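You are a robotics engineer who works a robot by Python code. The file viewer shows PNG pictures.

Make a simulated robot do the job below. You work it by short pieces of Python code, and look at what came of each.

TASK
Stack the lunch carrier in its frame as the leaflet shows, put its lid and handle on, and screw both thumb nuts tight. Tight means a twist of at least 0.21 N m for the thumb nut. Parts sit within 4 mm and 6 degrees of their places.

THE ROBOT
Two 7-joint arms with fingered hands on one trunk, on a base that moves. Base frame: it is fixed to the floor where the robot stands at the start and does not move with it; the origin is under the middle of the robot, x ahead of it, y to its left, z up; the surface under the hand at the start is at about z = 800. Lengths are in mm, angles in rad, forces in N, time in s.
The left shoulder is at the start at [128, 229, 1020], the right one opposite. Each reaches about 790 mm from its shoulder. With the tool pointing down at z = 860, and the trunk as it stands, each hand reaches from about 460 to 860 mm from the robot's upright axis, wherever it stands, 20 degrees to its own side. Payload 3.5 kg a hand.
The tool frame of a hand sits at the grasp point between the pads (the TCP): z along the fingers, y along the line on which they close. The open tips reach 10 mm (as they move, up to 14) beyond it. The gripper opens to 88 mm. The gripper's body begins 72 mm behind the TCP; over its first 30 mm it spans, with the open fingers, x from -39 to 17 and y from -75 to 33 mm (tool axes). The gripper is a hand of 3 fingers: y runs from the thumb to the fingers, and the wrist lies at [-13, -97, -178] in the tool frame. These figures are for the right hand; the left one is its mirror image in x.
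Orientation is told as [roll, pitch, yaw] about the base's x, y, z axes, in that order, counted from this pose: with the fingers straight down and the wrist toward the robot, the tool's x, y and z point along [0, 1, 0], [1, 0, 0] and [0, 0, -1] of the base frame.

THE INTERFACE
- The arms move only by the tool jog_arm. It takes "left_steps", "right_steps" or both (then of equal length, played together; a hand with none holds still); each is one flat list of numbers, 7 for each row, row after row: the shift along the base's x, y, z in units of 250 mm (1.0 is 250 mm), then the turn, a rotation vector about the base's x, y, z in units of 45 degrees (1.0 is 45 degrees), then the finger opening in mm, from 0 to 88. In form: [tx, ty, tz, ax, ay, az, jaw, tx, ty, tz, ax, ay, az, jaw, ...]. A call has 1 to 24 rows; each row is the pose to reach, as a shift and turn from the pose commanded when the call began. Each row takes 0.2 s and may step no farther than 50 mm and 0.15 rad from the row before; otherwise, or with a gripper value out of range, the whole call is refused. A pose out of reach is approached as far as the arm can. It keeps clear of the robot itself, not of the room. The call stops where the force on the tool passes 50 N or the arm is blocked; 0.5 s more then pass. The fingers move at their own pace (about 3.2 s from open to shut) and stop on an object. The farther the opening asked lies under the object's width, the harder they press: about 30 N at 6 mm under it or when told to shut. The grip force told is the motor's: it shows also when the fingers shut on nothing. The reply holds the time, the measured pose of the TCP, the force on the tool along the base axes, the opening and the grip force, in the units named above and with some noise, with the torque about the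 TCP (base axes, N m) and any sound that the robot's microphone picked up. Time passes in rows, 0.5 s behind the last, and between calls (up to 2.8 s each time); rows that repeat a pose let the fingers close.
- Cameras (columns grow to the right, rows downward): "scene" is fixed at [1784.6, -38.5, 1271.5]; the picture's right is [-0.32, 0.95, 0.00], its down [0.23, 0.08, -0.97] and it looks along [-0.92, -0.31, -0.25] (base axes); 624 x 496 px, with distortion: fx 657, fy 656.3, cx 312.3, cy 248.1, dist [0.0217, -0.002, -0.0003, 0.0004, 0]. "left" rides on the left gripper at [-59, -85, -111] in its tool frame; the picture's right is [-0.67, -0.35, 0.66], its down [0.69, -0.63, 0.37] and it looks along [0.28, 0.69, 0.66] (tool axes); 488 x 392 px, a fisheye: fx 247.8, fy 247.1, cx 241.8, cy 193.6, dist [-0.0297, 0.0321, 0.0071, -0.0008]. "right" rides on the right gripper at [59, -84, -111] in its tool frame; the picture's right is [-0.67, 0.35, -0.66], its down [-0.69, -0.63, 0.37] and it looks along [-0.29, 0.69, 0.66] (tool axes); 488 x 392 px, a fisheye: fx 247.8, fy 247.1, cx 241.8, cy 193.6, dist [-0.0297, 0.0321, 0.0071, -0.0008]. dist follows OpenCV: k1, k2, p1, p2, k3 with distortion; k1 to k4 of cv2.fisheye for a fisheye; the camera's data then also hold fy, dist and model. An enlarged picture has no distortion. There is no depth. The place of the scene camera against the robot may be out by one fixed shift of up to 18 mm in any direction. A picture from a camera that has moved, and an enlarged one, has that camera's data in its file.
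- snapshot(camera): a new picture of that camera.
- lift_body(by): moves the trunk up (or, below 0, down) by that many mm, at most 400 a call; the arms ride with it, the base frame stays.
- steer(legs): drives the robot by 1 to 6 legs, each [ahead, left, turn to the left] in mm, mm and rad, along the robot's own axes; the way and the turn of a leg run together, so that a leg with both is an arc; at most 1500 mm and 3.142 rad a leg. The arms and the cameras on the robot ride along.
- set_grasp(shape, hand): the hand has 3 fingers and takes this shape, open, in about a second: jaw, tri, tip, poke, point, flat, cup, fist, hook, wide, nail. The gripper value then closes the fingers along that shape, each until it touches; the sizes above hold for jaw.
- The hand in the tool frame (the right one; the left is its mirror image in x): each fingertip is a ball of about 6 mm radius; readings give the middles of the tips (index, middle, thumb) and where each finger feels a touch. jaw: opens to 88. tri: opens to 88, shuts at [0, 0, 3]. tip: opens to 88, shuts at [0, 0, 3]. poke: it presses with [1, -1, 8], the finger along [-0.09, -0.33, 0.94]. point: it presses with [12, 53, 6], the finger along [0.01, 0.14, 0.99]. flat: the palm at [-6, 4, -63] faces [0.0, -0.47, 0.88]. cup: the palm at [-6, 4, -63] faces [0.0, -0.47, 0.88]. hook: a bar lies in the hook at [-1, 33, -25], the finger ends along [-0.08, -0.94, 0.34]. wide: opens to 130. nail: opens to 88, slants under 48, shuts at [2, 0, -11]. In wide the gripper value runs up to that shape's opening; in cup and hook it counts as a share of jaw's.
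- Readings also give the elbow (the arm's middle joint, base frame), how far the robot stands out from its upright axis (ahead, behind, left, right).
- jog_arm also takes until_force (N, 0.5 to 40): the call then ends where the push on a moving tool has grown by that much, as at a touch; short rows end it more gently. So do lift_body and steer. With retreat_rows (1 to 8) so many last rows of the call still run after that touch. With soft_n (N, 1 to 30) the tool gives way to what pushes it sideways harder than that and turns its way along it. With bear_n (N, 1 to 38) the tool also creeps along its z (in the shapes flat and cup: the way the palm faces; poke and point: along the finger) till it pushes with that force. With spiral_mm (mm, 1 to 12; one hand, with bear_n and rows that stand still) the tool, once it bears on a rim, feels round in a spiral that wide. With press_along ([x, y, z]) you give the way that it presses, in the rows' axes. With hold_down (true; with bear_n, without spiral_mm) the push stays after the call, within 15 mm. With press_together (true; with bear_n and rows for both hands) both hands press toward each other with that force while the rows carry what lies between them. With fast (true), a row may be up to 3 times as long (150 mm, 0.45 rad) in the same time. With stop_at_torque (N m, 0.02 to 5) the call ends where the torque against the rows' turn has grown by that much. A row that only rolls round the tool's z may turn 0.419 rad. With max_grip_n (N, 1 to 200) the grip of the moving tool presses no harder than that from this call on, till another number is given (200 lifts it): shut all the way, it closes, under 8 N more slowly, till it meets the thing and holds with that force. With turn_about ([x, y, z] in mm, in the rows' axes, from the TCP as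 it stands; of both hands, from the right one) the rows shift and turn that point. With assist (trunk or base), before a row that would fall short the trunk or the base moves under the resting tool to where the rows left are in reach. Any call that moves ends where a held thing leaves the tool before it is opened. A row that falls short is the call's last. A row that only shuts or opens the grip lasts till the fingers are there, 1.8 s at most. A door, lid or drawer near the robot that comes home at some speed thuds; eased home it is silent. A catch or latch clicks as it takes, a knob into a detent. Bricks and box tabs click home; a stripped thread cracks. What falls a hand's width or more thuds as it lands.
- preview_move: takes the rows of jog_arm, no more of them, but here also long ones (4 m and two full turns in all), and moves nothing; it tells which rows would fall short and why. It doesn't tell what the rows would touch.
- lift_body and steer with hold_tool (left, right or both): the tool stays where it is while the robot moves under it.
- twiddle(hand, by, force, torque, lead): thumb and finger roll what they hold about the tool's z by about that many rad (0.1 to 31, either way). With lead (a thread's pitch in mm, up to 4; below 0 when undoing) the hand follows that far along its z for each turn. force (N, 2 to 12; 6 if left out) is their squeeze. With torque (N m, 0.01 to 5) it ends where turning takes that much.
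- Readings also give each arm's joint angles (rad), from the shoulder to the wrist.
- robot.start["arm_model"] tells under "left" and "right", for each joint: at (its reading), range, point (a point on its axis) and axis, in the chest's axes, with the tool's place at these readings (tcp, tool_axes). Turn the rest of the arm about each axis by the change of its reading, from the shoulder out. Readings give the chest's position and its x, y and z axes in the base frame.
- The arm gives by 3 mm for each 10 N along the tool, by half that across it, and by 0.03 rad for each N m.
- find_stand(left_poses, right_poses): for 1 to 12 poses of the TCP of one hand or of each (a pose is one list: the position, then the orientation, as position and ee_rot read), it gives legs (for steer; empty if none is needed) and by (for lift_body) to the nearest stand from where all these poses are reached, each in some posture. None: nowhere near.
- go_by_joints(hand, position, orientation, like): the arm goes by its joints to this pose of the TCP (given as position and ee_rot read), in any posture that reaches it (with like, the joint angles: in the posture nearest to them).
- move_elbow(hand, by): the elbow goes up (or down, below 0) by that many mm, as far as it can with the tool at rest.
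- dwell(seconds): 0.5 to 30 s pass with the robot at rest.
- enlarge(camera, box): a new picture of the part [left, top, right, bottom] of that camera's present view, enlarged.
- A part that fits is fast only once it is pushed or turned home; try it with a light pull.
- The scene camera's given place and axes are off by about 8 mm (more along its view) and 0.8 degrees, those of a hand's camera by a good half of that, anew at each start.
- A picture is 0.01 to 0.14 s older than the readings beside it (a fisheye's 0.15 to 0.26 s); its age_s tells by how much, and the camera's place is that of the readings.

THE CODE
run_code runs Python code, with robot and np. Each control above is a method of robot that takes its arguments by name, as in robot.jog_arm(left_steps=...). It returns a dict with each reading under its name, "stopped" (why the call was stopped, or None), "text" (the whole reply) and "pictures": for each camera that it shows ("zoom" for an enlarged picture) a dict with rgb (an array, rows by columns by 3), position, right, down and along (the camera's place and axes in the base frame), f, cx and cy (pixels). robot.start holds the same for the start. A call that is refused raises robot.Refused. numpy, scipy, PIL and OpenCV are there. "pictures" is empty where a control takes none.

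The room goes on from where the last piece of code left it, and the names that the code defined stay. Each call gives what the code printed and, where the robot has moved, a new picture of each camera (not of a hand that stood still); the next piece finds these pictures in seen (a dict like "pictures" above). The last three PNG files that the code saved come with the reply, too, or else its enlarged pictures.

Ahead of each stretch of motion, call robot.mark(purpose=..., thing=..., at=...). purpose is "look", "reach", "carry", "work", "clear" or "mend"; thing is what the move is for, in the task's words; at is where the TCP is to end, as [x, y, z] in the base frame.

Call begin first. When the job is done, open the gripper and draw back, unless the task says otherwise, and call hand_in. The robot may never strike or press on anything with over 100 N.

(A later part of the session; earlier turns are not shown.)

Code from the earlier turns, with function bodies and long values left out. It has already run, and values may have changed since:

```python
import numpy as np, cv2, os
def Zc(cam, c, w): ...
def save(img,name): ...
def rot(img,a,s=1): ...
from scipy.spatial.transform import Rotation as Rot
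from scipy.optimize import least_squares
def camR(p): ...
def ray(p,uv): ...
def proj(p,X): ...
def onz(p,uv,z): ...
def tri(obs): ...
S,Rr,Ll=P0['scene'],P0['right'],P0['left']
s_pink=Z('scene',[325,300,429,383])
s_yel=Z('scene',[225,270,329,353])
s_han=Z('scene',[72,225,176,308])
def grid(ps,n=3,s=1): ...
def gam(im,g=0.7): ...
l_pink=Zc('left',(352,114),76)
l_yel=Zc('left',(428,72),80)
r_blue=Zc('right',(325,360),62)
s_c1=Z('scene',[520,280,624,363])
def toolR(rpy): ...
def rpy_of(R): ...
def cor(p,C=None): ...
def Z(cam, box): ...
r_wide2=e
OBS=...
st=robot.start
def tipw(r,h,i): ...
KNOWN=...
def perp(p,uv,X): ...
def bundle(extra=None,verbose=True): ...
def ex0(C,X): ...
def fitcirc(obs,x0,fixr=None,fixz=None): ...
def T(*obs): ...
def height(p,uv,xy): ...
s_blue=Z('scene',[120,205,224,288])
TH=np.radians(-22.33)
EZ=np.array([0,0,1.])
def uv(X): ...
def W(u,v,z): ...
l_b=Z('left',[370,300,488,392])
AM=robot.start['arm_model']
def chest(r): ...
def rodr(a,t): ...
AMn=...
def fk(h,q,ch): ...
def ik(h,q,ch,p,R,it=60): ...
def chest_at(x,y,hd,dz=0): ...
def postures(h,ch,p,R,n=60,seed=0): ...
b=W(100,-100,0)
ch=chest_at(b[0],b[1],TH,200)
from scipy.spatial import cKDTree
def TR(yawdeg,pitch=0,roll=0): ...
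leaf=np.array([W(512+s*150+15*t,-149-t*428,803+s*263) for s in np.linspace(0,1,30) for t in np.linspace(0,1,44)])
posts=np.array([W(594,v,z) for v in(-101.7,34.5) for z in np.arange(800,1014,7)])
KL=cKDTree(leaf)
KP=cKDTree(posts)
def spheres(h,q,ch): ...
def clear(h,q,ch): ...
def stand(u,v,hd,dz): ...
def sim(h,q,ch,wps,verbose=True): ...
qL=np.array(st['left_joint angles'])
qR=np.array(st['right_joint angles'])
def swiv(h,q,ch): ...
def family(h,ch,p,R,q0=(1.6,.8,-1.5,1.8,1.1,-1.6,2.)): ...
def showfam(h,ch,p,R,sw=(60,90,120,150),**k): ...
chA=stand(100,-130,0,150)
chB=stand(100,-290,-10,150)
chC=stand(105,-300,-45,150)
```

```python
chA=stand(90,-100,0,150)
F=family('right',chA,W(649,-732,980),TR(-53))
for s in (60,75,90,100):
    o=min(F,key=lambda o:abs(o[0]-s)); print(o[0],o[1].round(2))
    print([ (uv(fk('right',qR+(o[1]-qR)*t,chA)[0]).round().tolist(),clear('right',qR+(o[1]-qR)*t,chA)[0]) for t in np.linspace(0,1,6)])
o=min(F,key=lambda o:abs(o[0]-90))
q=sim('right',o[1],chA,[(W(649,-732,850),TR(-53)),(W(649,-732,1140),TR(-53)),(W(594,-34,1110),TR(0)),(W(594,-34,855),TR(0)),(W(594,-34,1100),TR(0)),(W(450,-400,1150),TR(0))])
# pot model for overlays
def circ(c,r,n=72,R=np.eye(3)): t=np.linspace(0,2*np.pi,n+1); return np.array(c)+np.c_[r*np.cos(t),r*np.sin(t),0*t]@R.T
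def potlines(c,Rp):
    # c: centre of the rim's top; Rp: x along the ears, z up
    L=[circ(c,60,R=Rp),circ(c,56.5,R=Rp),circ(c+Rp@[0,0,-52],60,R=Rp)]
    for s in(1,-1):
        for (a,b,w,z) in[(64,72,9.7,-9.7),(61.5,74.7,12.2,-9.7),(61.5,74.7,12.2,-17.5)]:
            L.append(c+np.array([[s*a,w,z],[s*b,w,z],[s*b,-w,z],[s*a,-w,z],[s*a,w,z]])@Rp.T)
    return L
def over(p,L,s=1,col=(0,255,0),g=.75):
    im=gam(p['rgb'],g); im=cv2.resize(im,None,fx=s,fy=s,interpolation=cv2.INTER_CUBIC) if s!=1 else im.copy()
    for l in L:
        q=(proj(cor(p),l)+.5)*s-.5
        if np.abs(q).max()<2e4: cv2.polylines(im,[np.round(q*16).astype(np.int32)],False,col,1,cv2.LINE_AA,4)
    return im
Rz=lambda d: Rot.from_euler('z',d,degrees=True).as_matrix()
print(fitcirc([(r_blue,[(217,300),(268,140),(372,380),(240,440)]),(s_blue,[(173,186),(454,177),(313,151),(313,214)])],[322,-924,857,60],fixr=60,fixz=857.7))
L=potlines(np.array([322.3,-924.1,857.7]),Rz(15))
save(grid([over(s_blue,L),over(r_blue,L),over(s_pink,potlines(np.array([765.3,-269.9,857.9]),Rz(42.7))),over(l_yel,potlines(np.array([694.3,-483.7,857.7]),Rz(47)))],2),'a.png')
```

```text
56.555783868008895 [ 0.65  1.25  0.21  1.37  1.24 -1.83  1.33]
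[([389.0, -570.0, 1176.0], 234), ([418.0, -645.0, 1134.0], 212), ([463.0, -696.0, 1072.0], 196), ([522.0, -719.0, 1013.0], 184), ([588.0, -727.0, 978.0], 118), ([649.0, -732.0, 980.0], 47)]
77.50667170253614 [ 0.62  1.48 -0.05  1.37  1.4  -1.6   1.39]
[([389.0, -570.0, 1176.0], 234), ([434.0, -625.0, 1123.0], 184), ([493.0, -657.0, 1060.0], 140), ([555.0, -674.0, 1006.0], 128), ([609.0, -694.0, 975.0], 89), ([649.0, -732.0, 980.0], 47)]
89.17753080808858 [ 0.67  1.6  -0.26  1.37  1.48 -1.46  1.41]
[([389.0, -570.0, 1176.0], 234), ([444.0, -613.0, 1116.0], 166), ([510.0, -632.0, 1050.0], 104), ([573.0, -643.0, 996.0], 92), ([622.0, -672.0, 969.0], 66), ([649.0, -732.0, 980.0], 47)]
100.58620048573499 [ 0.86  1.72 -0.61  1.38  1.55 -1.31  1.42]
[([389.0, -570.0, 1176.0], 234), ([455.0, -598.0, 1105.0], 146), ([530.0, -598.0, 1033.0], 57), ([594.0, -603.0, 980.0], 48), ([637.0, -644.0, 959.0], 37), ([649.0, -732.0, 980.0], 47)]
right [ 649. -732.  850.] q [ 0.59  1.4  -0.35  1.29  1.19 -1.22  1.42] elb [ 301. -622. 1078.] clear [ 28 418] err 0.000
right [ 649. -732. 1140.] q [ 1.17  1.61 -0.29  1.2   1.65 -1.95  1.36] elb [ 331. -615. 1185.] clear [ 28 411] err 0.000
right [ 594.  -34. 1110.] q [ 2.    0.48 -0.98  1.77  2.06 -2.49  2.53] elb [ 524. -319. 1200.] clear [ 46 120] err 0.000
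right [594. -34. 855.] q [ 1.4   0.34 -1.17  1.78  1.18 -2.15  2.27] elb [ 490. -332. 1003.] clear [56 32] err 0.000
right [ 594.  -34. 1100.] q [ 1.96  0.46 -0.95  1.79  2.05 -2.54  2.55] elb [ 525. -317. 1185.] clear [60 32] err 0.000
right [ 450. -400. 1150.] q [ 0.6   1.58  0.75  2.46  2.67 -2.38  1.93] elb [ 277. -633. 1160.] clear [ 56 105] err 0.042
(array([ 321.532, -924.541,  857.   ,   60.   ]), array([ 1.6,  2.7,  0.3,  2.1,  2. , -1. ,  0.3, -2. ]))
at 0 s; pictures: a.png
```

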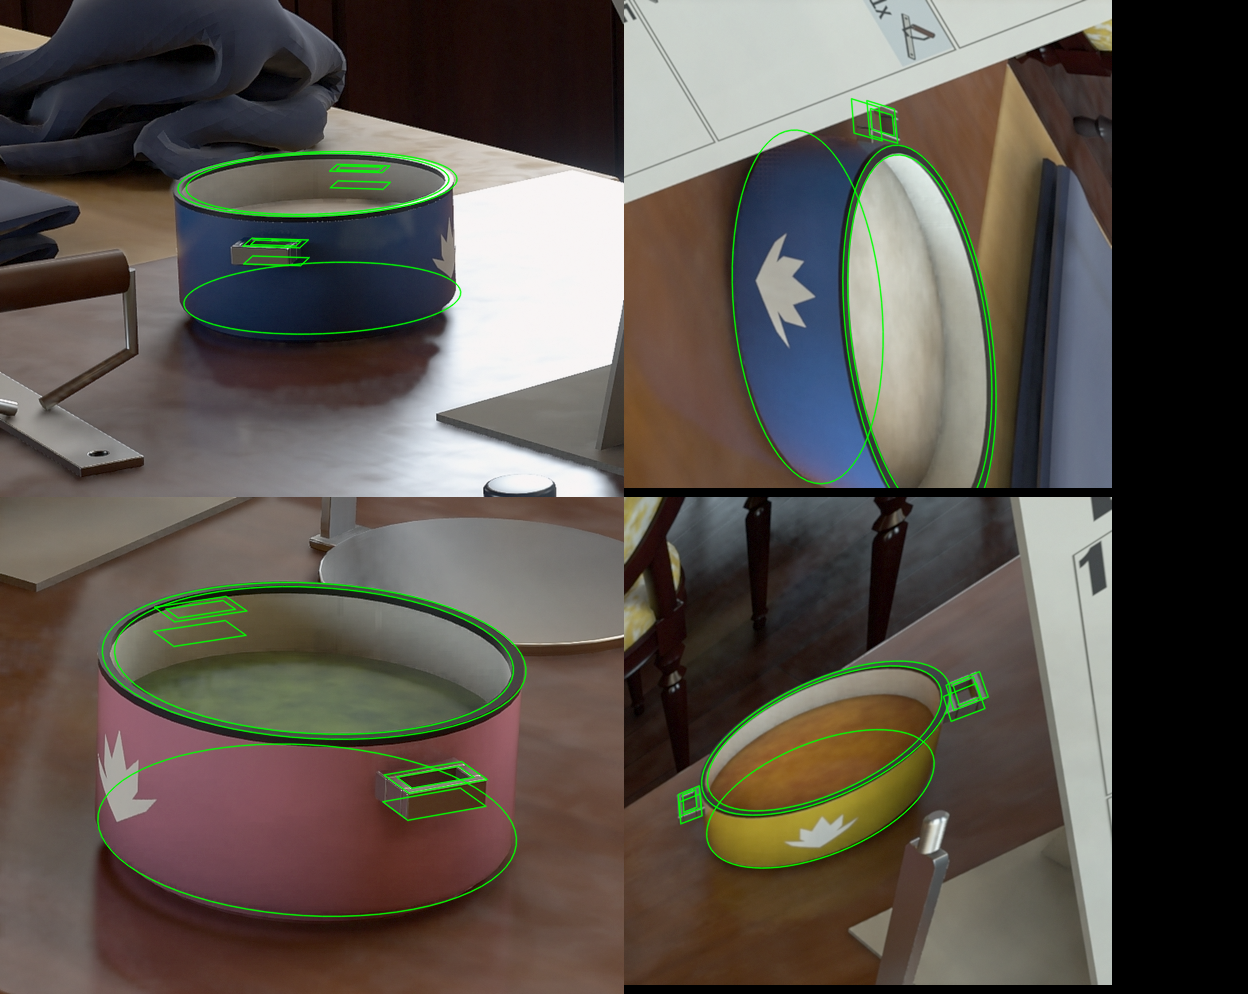

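```python
LAST={}
def rep(r,hs=('left','right')):
    LAST.update({k:v for k,v in r.items() if k!='pictures'})
    print('t',r.get('time_s'),'stopped',r['stopped'],'base',r['robot x, y, heading'],'chest',r['chest position'])
    for h in hs:
        e=np.degrees(r[h+'_ee_rot']); e[2]-=np.degrees(TH)
        print(h,'uvz',uv(r[h+'_position']).round(1),'rpy',e.round(2),'F',uv(r[h+'_ft_force']).round(1),'T',uv(r[h+'_ft_torque']).round(2),'gap',r[h+'_finger_gap'],r[h+'_grasp_force'],'q',np.round(r[h+'_joint angles'],2),'elb',uv(r[h+'_elbow']).round(),'clr',clear(h,r[h+'_joint angles'],chest(r)))
    ex=[k for k in r if k not in robot.start]
    if ex: print({k:r[k] for k in ex})
    return r
robot.mark(purpose='reach',thing='blue pot of the lunch carrier',at=[322,-925,830])
r=rep(robot.lift_body(by=150)); print(r['chest axes'],r['trunk travel left (down, up)'])
assert r['stopped'] is None and r['right_position'][2]>1150
r=rep(robot.steer(legs=[[69,-115.5,float(TH)]])); print(r['text'])
```

```text
t 2.4 stopped None base [-2.2, 1.8, -0.003] chest [8.3, -3.7, 1164.9]
left uvz [ 450.6  129.3 1303.8] rpy [ 0.06  0.   22.39] F [ 0.7  1.2 -0.1] T [ 0.08 -0.    0.04] gap 87.9 0.1 q [ 2.53  0.63 -1.56  1.34  2.38 -1.8   1.8 ] elb [ 154.  305. 1424.] clr (410, 326)
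right uvz [ 461.2 -320.4 1173.8] rpy [ 0.11  0.46 22.44] F [-1.2  0.7  0.4] T [-0.01 -0.   -0.03] gap 87.7 0.0 q [-1.07  1.46  1.68  2.06  2.31 -1.64  0.74] elb [ 154. -504. 1230.] clr (173, 259)
[[0.9924, 0.0003, -0.1232], [0.0, 1.0, 0.002], [0.1232, -0.002, 0.9924]] [-242.0, 213.0]
t 4.6 stopped None base [42.6, -130.3, -0.399] chest [51.3, -133.1, 1164.9]
left uvz [ 553.7 -156.6 1304.4] rpy [ 0.11  0.06 -0.47] F [-0.3 -0.3  0.1] T [ 0.03 -0.02 -0.01] gap 87.9 0.1 q [ 2.53  0.63 -1.56  1.34  2.39 -1.8   1.79] elb [ 350.  119. 1424.] clr (240, 298)
right uvz [ 388.3 -575.9 1174.4] rpy [-0.06  0.23 -0.3 ] F [-0.3  0.4  0.1] T [-0.01 -0.01  0.01] gap 87.7 0.1 q [-1.07  1.46  1.68  2.06  2.31 -1.64  0.74] elb [  36. -623. 1224.] clr (237, 508)
time_s: 4.6
left_position: [452.7, -355.2, 1304.4]
left_ee_rot: [0.002, 0.001, -0.398]
left_ft_force: [-0.4, -0.2, 0.1]
left_ft_torque: [0.02, -0.03, -0.01]
left_finger_gap: 87.9
left_grasp_force: 0.1
left_shape: jaw
left_fingertips: [[-5.3, 49.0, 2.5], [9.0, 49.8, 3.0], [0.1, -49.7, 1.0]]
left_joint angles: [2.531, 0.628, -1.559, 1.339, 2.386, -1.799, 1.794]
left_elbow: [368.8, -22.5, 1423.8]
right_position: [140.4, -680.3, 1174.4]
right_ee_rot: [-0.001, 0.004, -0.395]
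right_ft_force: [-0.1, 0.5, 0.1]
right_ft_torque: [-0.01, -0.01, 0.01]
right_finger_gap: 87.7
right_grasp_force: 0.1
right_shape: jaw
right_fingertips: [[4.9, 49.3, 1.8], [-8.9, 49.9, 3.1], [-0.1, -50.3, 1.7]]
right_joint angles: [-1.07, 1.456, 1.682, 2.065, 2.309, -1.639, 0.74]
right_elbow: [-203.0, -589.7, 1224.4]
trunk travel left (down, up): [-241.0, 213.0]
robot x, y, heading: [42.6, -130.3, -0.399]
stands out: [529.0, 261.0, 297.0, 594.0]
chest position: [51.3, -133.1, 1164.9]
chest axes: [[0.9149, -0.3846, -0.1229], [0.3878, 0.9217, 0.0025], [0.1123, -0.05, 0.9924]]
at 5 s; pictures: scene, right, left
```

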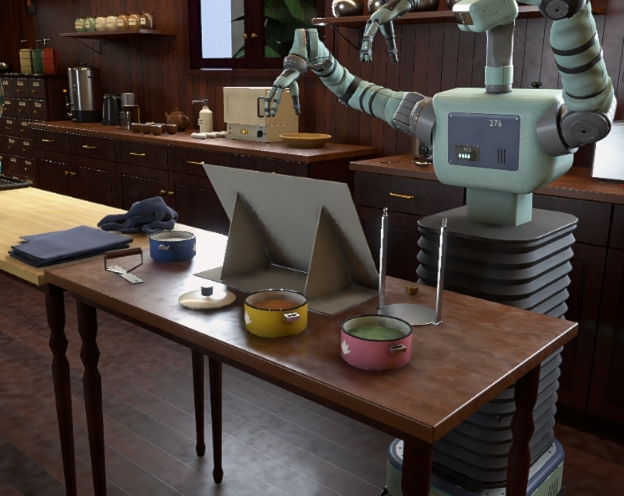

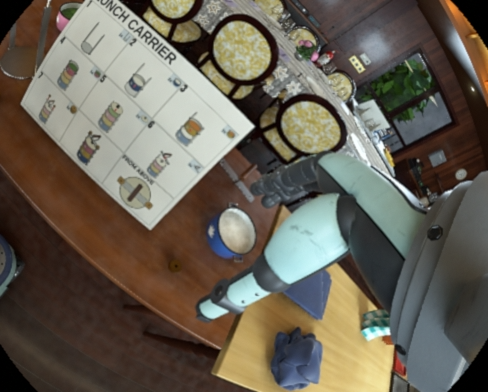

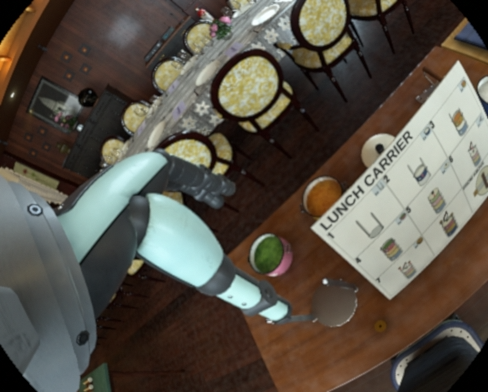

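```python
def Zat(cam,Xw,w,ref=None):
    p=dict(ref or CUR[cam]); p['cam']=cam; c=proj(cor(p),Xw)[0]; H,Wd=p['rgb'].shape[:2]
    hw=w/2; hh=w/2*(0.8 if cam=='scene' else 1)
    return Z(cam,[max(0,c[0]-hw),max(0,c[1]-hh),min(Wd,c[0]+hw),min(H,c[1]+hh)])
CUR={}
def upd(*cams):
    for c in cams or ('scene','left','right'):
        CUR[c]=robot.snapshot(camera=c)['pictures'][c]; CUR[c]['cam']=c
upd()
print(robot.snapshot(camera='left').keys())
r1_leaf=Z('right',[30,0,260,230]); r1_p2=Zc('right',(137,78),70); r1_blue=Zc('right',(232,232),76); r1_nut2=Zc('right',(165,250),66); r1_tr=Zc('right',(245,155),80); r1_base=Zc('right',(28,80),50)
save(gam(grid([r1_leaf,r1_p2,r1_blue,r1_nut2,r1_tr,r1_base])),'a.png')
l1_fr=Zc('left',(330,302),76); l1_nut=Zc('left',(385,312),60); l1_pink=Zc('left',(285,245),76); l1_tr=Zc('left',(445,75),60); l1_lid=Zc('left',(380,152),60); l1_yel=Zc('left',(322,198),66)
save(gam(grid([l1_fr,l1_nut,l1_pink,l1_tr,l1_lid,l1_yel])),'b.png')
s1_rh=Zat('scene',np.array(LAST['right_position'])+[0,0,60],104); s1_tr=Z('scene',[160,130,264,213]); st1=dict(LAST)
save(grid([over(s1_rh,[circ(tipw(st1,'right',i),6,R=camR(S)) for i in range(3)]),s1_tr],2),'c.png')
ch=chest(LAST); print(uv(fk('right',LAST['right_joint angles'],ch)[2]))
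for p,R in [(W(649,-732,1130),TR(-55.7)),(W(649,-732,835),TR(-55.7)),(W(594,-34,835),TR(0))]: showfam('right',ch,p,R)
print(robot.find_stand(right_poses=[[322,-925,830,0,0,np.radians(-78)],[322,-924,1130,0,0,np.radians(-78)],[536,-257,835,0,0,TH]]))
```

```text
dict_keys(['stopped', 'text', 'taken', 'pictures'])
[[ 133.069 -275.223 1160.651]
 [ 116.385 -339.446 1172.517]
 [  84.835 -423.262 1183.956]
 [  34.729 -625.739 1226.086]
 [ 117.552 -630.968 1274.237]
 [ 288.784 -585.153 1353.952]
 [ 321.795 -585.472 1309.959]]
right [ 649. -732. 1130.] 50
   sw 57 [ 1.25  1.26 -0.42  0.89  1.32 -1.88  1.26] m 0.86 (129, 472)
   sw 91 [ 1.59  1.44 -1.26  0.91  1.7  -1.57  1.28] m 0.88 (129, 476)
   sw 119 [ 2.03  1.41 -2.11  0.91  2.01 -1.29  1.21] m 0.46 (129, 478)
   sw 136 [ 2.21  1.32 -2.54  0.9   2.24 -1.12  1.12] m 0.03 (129, 480)
right [ 649. -732.  835.] 49
   sw 59 [ 0.74  0.96 -0.26  0.82  0.85 -1.24  1.18] m 0.78 (36, 462)
   sw 90 [ 0.88  1.13 -0.85  0.83  1.17 -1.07  1.33] m 0.79 (36, 469)
   sw 116 [ 1.12  1.21 -1.46  0.84  1.44 -0.86  1.4 ] m 0.80 (36, 467)
   sw 152 [ 1.46  1.13 -2.29  0.83  1.88 -0.56  1.36] m 0.27 (36, 455)
right [594. -34. 835.] 28
   sw 58 [ 1.1   0.17 -1.08  1.44  0.88 -1.81  1.87] m 0.57 (70, 32)
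   sw 86 [ 1.38  0.27 -1.44  1.45  1.1  -1.61  2.09] m 0.67 (70, 32)
   sw 120 [ 1.75  0.23 -1.9   1.44  1.28 -1.24  2.27] m 0.63 (70, 32)
   sw 148 [ 2.02  0.08 -2.24  1.44  1.4  -0.89  2.37] m 0.33 (70, 32)
{'stopped': None, 'text': 'legs: [[150.0, -75.0, 0.0]]\nby: 0.0', 'legs': [[150.0, -75.0, 0.0]], 'by': 0.0, 'pictures': {}}
at 5 s; pictures: scene, a.png, b.png, c.png
```

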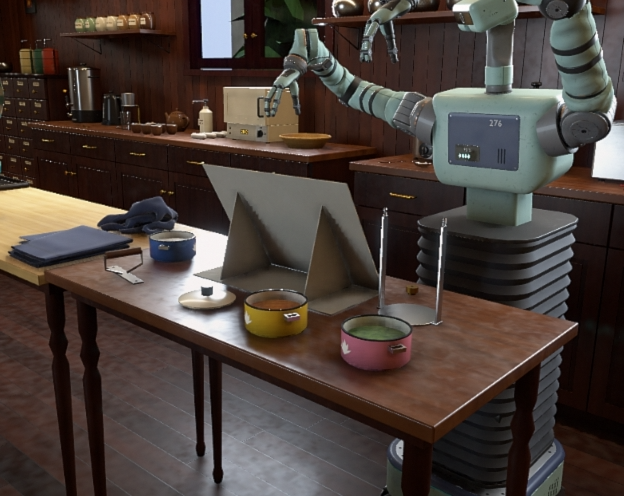

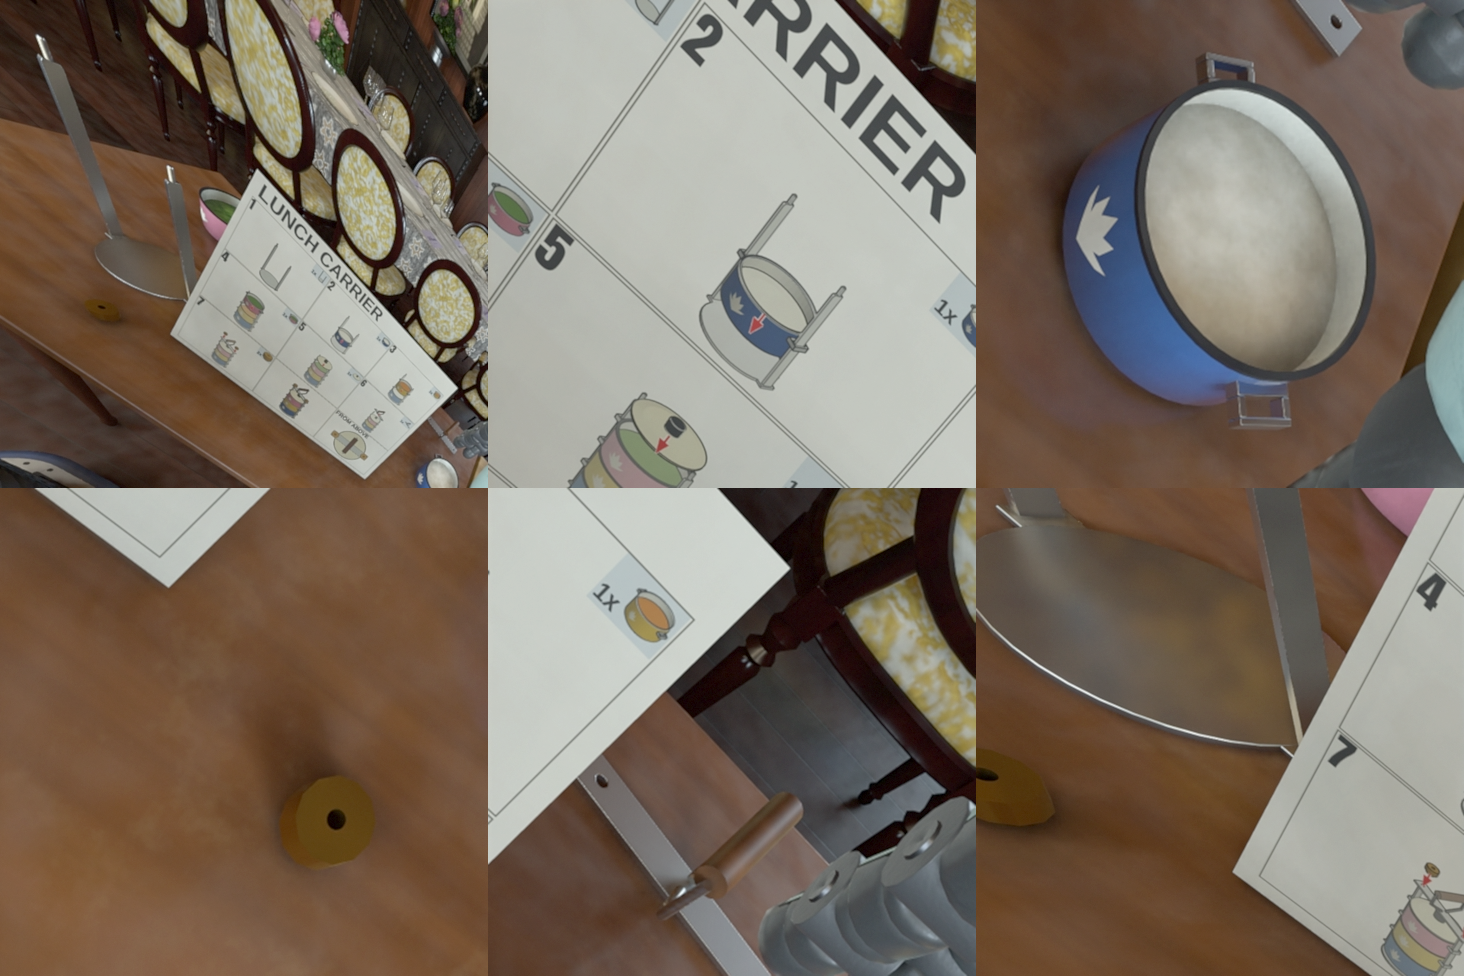

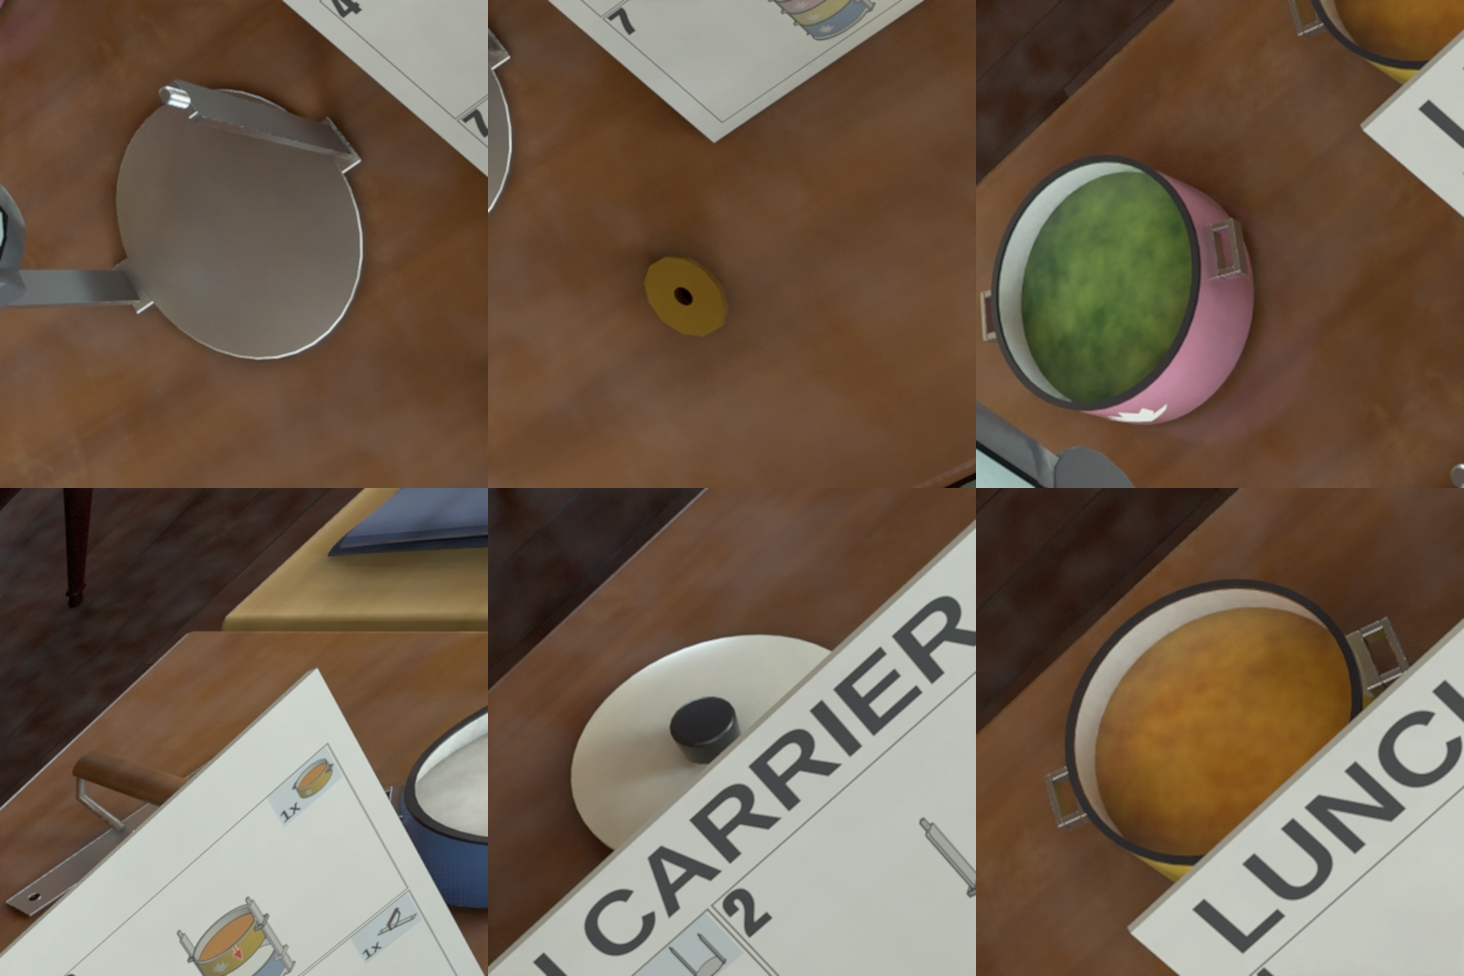

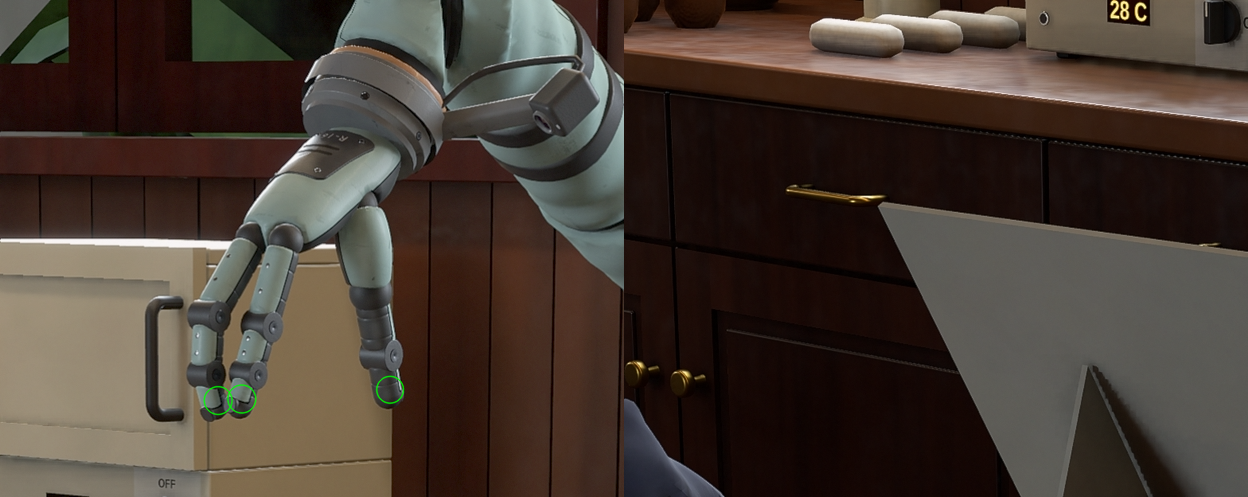

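```python
for h,p,s in [('right',Rr,st),('left',Ll,st),('right',r1_blue,st1),('right',r1_tr,st1),('left',l1_fr,st1)]:
    Rt=toolR(s[h+'_ee_rot']); print(h,(p['position']-s[h+'_position'])@Rt, Rot.from_matrix(Rt.T@camR(p)).as_rotvec(degrees=True))
OBS['A']+=[(l1_fr,(167,95))]
OBS['nut1']+=[(l1_nut,(195,295.5))]
OBS['BL']+=[(l1_nut,(226,142)),(r1_base,(257,384))]
OBS['TL']+=[(l1_pink,(386,128)),(l1_yel,(152,441))]
OBS['tabA1']+=[(l1_fr,(361,160))]; OBS['tabB1']+=[(l1_fr,(137,313))]; OBS['tabA2']+=[(l1_fr,(327,117))]
OBS['TR']=[(r1_tr,(302,80)),(l1_tr,(317,181)),(s1_tr,(258,202))]
OBS['BR']=[(r1_nut2,(169,99)),(r_wide2,(242,307))]
OBS['nut2']=[(r1_nut2,(336,331.5)),(r_wide2,(270,398))]
OBS['h2']=[(s_han,(385,333)),(r1_tr,(113,291)),(l1_tr,(34,409))]
OBS['h1']=[(s_han,(249,253)),(r1_blue,(360,22))]
KNOWN+=[(s1_rh,(388,393),tipw(st1,'right',2),2),(s1_rh,(241,404),tipw(st1,'right',0),2),(s1_rh,(214,406),tipw(st1,'right',1),2)]
def ex1(C,X): return ex0(C,X)+[(X['nut1'][2]-X['nut2'][2])/.4,(X['h1'][2]-X['h2'][2])/.4,(np.linalg.norm(X['h1']-X['h2'])-np.linalg.norm(X['A']-X['B']))/.4,(X['TL'][2]-X['TR'][2])/.7]
X=bundle(ex1)
print({n:uv(X[n]).round(1).tolist() for n in X})
print(np.linalg.norm(X['A']-X['B']))
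```

```text
right [  58.39   -83.91  -110.275] [-41.519  46.988 130.787]
left [ -57.673  -84.454 -111.873] [ -41.538  -46.874 -130.826]
right [  59.796  -81.539 -110.335] [-41.46   46.827 130.925]
right [  59.796  -81.539 -110.335] [-41.46   46.827 130.925]
left [ -58.52   -84.869 -110.932] [ -41.69   -46.865 -130.801]
{'scene': array([-6.631,  4.286, -6.334, -0.352,  0.2  , -0.661]), 'left': array([ 0.716, -2.972, -2.899,  0.121,  0.452, -0.558]), 'right': array([-0.934, -3.452, -6.777,  0.196, -0.307,  0.416])} 13.904964339225192
A [ 511.429 -319.81  1013.529] [0.3, 0.4, 0.3, 0.4]
B [ 563.479 -193.798 1013.555] [0.3, 0.1, 0.7]
nut1 [ 400.443 -275.904  818.784] [0.2, 0.3, 0.2, 0.3]
c1 [456.346  65.785 798.931] [0.4, 0.5, 0.5]
c2 [ 960.694 -140.935  799.409] [0.4, 0.4, 0.3]
TL [ 556.879 -389.296 1066.353] [0.8, 0.9, 0.4, 0.1, 0.6]
LB [ 597.204 -403.807  803.516] [0.1, 0.1]
tabB1 [ 554.518 -186.409  803.43 ] [0.2, 0.4, 0.4, 0.2]
tabB2 [ 575.763 -195.38   804.556] [0.1, 0.2]
tabA2 [ 521.132 -327.552  804.966] [0.1, 0.3, 0.2]
tabA1 [ 500.224 -319.006  802.918] [0.7, 0.2, 0.4]
BL [ 416.383 -337.218  806.988] [0.7, 0.3, 0.3, 0.8]
TR [ 411.916 -781.217 1066.608] [0.8, 0.5, 0.1]
BR [ 272.017 -730.233  807.67 ] [0.1, 0.1]
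nut2 [ 209.833 -798.995  818.803] [0.3, 0.3]
h2 [ 549.072 -888.871  806.388] [0.2, 0.4, 0.4]
h1 [  474.376 -1002.919   806.325] [0.1, 0.2]
[array([-0.1, -0.5,  0.7]), array([-0.2,  0.2,  1.6]), array([ 0.3, -0.1, -1.8]), array([-1.2, -0. , -0.4]), array([0. , 0.2, 0.1]), array([ 0.1, -0.1, -0.1]), array([ 0.2, -0.6,  0.6]), array([-0.3,  0.7,  0.8])]
{'A': [594.6, -101.5, 1013.5], 'B': [594.9, 34.8, 1013.6], 'nut1': [475.2, -103.1, 818.8], 'c1': [397.1, 234.2, 798.9], 'c2': [942.2, 234.6, 799.4], 'TL': [663.0, -148.5, 1066.4], 'LB': [705.8, -146.6, 803.5], 'tabB1': [583.8, 38.3, 803.4], 'tabB2': [606.8, 38.0, 804.6], 'tabA2': [606.5, -105.0, 805.0], 'tabA1': [583.9, -105.0, 802.9], 'BL': [513.3, -153.7, 807.0], 'TR': [677.8, -566.1, 1066.6], 'BR': [529.1, -572.1, 807.7], 'nut2': [497.7, -659.4, 818.8], 'h2': [845.6, -613.6, 806.4], 'h1': [819.9, -747.5, 806.3]}
136.33964273139352
at 5 s; pictures: none, as the robot has not moved
```

```python
from scipy.ndimage import map_coordinates, gaussian_filter
RIN,RH=56.6,3.0
def rim_edges(p,c,Rp,srch=2.5,n=90,thr=.05):
    pc=cor(p); g=gaussian_filter(np.log(p['rgb'].astype(float).mean(2)+8),.8)
    t=np.linspace(0,2*np.pi,n,endpoint=False); rad=np.c_[np.cos(t),np.sin(t),0*t]@Rp.T; tan=np.c_[-np.sin(t),np.cos(t),0*t]@Rp.T
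    P=c+RIN*rad; far=((P-pc['position'])*rad).sum(1)>0; P[far]-=RH*Rp[:,2]
    q=proj(pc,P); qt=proj(pc,P+tan)-q; qr=proj(pc,P+rad)-q; out=[]
    sc=np.linalg.norm(qt,axis=1).max()
    for i in range(n):
        nn=np.array([qt[i,1],-qt[i,0]]); nn/=np.linalg.norm(nn); nn*=np.sign(nn@qr[i])
        s=np.arange(-srch*sc,srch*sc,.25); pts=q[i]+s[:,None]*nn
        if pts.min()<1 or pts[:,0].max()>g.shape[1]-2 or pts[:,1].max()>g.shape[0]-2: continue
        v=map_coordinates(g,[pts[:,1],pts[:,0]],order=3); dl=-np.gradient(v,.25); d=-np.gradient(np.exp(v),.25); k=d.argmax()
        if dl[k]>thr and 1<k<len(s)-2: out.append(pts[k])
    return np.array(out)
def rim_res(p,E,c,Rp,rin=None,rh=None,C=None):
    pc=cor(p,C); d=ray(pc,E)@Rp; o=(pc['position']-c)@Rp; rs=[];ws=[]
    for z in (0,-(rh or RH)):
        Q=o+d*((z-o[2])/d[:,2])[:,None]; r=np.hypot(Q[:,0],Q[:,1]); dr=(d[:,:2]*Q[:,:2]).sum(1)/r
        rs.append((r-(rin or RIN))*np.abs(d[:,2])/np.hypot(d[:,2],dr))
    return np.maximum(*rs)
def fit_rim(ps,c0,free=False,fixz=None,srch=(3,1.5)):
    x=np.r_[c0,RIN,RH]
    for sr in srch:
        Es=[rim_edges(p,x[:3],np.eye(3),sr) for p in ps]
        f=lambda x: np.concatenate([rim_res(p,E,x[:3],np.eye(3),x[3],x[4]) for p,E in zip(ps,Es)]+[(x[3:]-[RIN,RH])*(.01 if free else 1e3),[0 if fixz is None else (x[2]-fixz)*1e3]])
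        s=least_squares(f,x,loss='cauchy',f_scale=.4); x=s.x
    print(x,uv(x[:3]),[len(E) for E in Es],[round(float(np.median(np.abs(rim_res(p,E,x[:3],np.eye(3),x[3],x[4])))),2) for p,E in zip(ps,Es)])
    return x[:3]
cb=fit_rim([s_blue,r_blue,r1_blue],[323,-924,858.7],True)
cp=fit_rim([s_pink,l_pink,l1_pink],[766.5,-270,858.7],True)
cy=fit_rim([s_yel,l_yel,l1_yel],[695.5,-483.7,858.7],True)
e1,e2=onz(cor(r1_blue),[(251,62),(289,408)],cb[2]-9.7); print(e1,e2,np.linalg.norm(e1-e2),np.degrees(np.arctan2(*(e1-e2)[[1,0]])))
save(grid([over(s_blue,potlines(cb,Rz(12))),over(r1_blue,potlines(cb,Rz(12))),over(s_yel,potlines(cy,Rz(47.5))),over(l1_yel,potlines(cy,Rz(47.5)))],2),'a.png')
```

```text
[ 325.053 -925.263  859.282   56.701    2.449] [ 652.223 -732.377  859.282] [50, 74, 90] [0.26, 0.82, 0.11]
[ 767.363 -270.635  857.764   56.726    1.353] [812.645  41.212 857.764] [56, 84, 82] [0.33, 0.19, 0.26]
[ 696.468 -483.23   858.121   56.733    1.192] [ 827.84  -182.377  858.121] [56, 69, 75] [0.23, 0.18, 0.15]
[ 394.709 -907.552  849.582] [ 258.301 -940.31   849.582] 140.28620062343342 13.503969483508307
at 5 s; pictures: a.png
```

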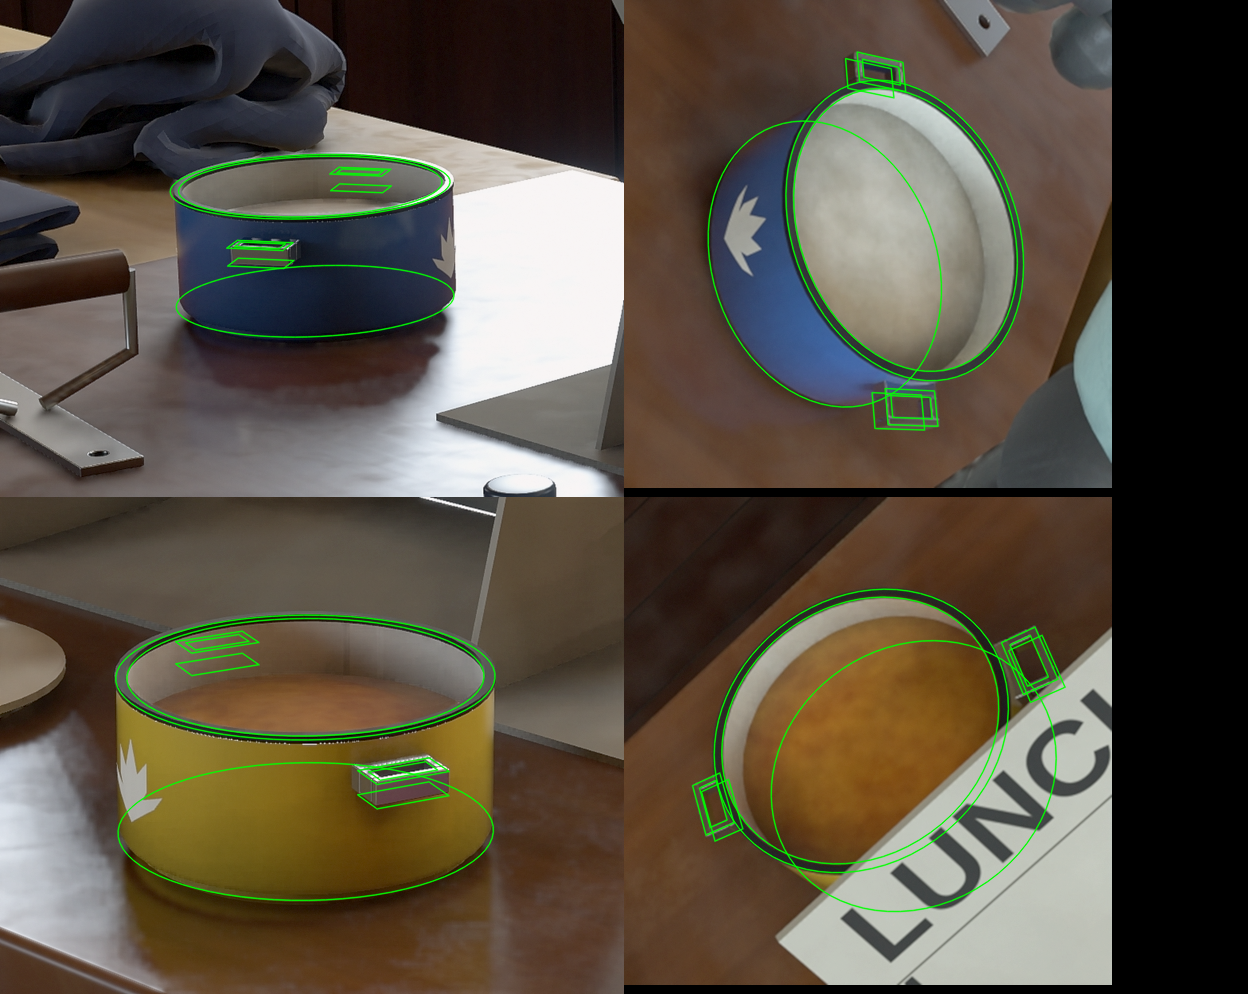

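```python
RIN,RH=56.72,1.5
ch=chest(LAST); qR=np.array(LAST['right_joint angles'])
Rb=toolR([0,0,np.radians(-77)]); pre=np.array([324.7,-924.7,925])
F=family('right',ch,pre,Rb); o=min(F,key=lambda o:abs(o[0]-70)); print(o)
path=[(uv(fk('right',qR+(o[1]-qR)*t,ch)[0]).round().tolist(),clear('right',qR+(o[1]-qR)*t,ch)[0]) for t in np.linspace(0,1,11)]
print(path)
assert min(c for _,c in path)>25 and min(p[2] for p,_ in path)>895
r=rep(robot.set_grasp(shape='wide',hand='right'),['right']); print(r['right_fingertips'])
r=rep(robot.go_by_joints(hand='right',position=pre.tolist(),orientation=[0,0,float(np.radians(-77))],like=o[1].tolist()))
upd(); st2=dict(LAST)
s2=Zat('scene',pre+[0,0,-10],104); r2=Zat('right',cb,220)
save(grid([over(s2,[circ(tipw(st2,'right',i),6,R=camR(S)) for i in range(3)]),over(r2,potlines(cb,Rz(13)))],2),'a.png')
```

```text
(np.float64(70.75101653422375), array([ 0.829,  1.164, -0.444,  0.979,  1.139, -1.405,  1.279]), np.float64(0.9435941715154107), (29, 474))
[([385.0, -574.0, 1176.0], 237), ([402.0, -621.0, 1161.0], 227), ([419.0, -663.0, 1135.0], 224), ([439.0, -697.0, 1100.0], 223), ([462.0, -721.0, 1059.0], 221), ([489.0, -735.0, 1016.0], 215), ([520.0, -740.0, 977.0], 176), ([553.0, -738.0, 945.0], 139), ([586.0, -734.0, 923.0], 100), ([619.0, -731.0, 915.0], 59), ([652.0, -732.0, 925.0], 29)]
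t 5.5 stopped None base [42.6, -130.1, -0.399] chest [51.9, -130.6, 1164.9]
right uvz [ 387.7 -574.3 1173.7] rpy [-0.06  0.23 -0.3 ] F [-0.6 -0.5  0.3] T [-0.02  0.    0.  ] gap 128.5 0.1 q [-1.07  1.46  1.68  2.06  2.31 -1.64  0.74] elb [  36. -623. 1224.] clr (238, 507)
[[4.1, 71.3, -12.1], [-9.3, 69.3, -9.7], [0.8, -69.9, -12.4]]
t 9.2 stopped None base [42.6, -130.2, -0.399] chest [51.5, -133.8, 1164.2]
left uvz [ 553.8 -155.5 1304.1] rpy [ 0.11  0.   -0.47] F [ 0.2 -0.2 -0.8] T [-0.01 -0.02 -0.01] gap 87.9 0.0 q [ 2.53  0.63 -1.56  1.34  2.39 -1.8   1.8 ] elb [ 348.  123. 1424.] clr (239, 297)
right uvz [ 651.  -731.4  924. ] rpy [  0.11   0.   -54.85] F [0.7 0.3 0.4] T [-0.03 -0.02 -0.05] gap 129.4 0.1 q [ 0.8   1.17 -0.4   1.01  1.13 -1.43  1.29] elb [ 302. -593. 1096.] clr (31, 475)
at 9 s; pictures: scene, right, a.png
```

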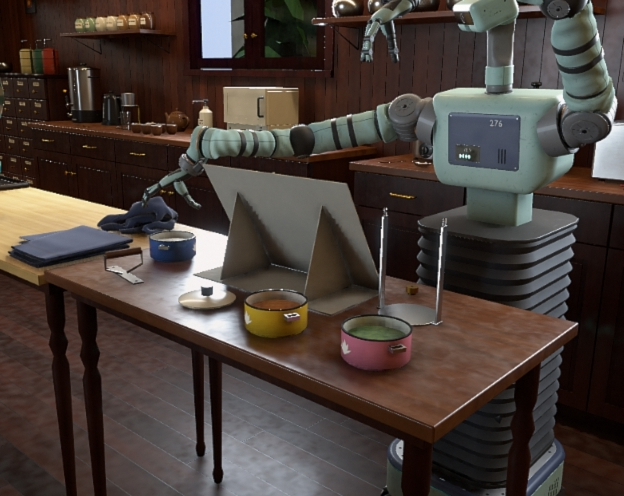

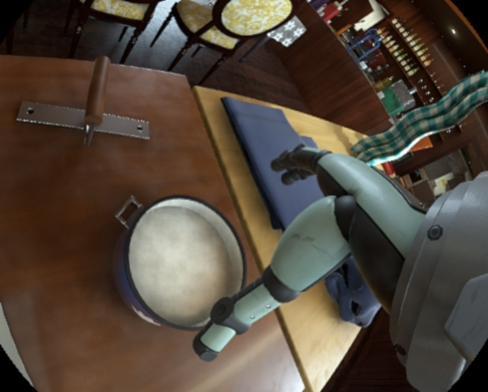

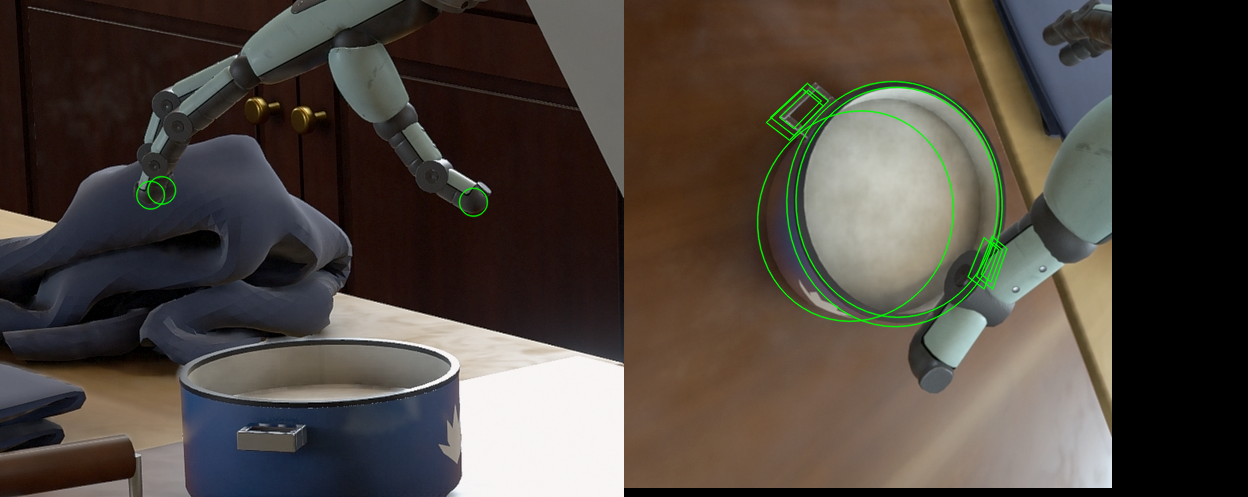

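```python
r2_h1=Zat('right',X['h1'],50); r2_h2=Zat('right',X['h2'],50); r2_han=Zat('right',(X['h1']+X['h2'])/2+[0,0,30],110); r2_pot=Zat('right',cb,160); r2_th=Zat('right',tipw(st2,'right',2),80); r2_fi=Zat('right',tipw(st2,'right',0),80)
tl=[circ(tipw(st2,'right',i),6,R=Rot.align_vectors([tipw(st2,'right',i)-r2['position']],[[0,0,1]])[0].as_matrix()) for i in range(3)]
save(grid([over(r2_h1,[circ(X['h1'],6)]),over(r2_h2,[circ(X['h2'],6)]),gam(r2_han['rgb']),gam(r2_pot['rgb']),over(r2_th,tl),over(r2_fi,tl)]),'a.png')
Rt=toolR(st2['right_ee_rot']); print((r2['position']-st2['right_position'])@Rt, Rot.from_matrix(Rt.T@camR(r2)).as_rotvec(degrees=True))
print(r2['position'],r2_fi['position'],seen['right']['position'],CUR['right']['position'], CUR['left']['position'],l1_fr['position'])
print(robot.snapshot(camera='right')['text'],robot.snapshot(camera='right')['taken'])
```

```text
[  60.498  -82.787 -110.879] [-41.568  46.858 130.739]
[ 364.7 -829.8 1035. ] [ 364.7 -829.8 1035. ] [ 364.7 -829.8 1035. ] [ 364.7 -829.8 1035. ] [ 352.4 -376.4 1416.4] [ 351.8 -376.5 1415.3]
taken
at 9 s; pictures: a.png
```

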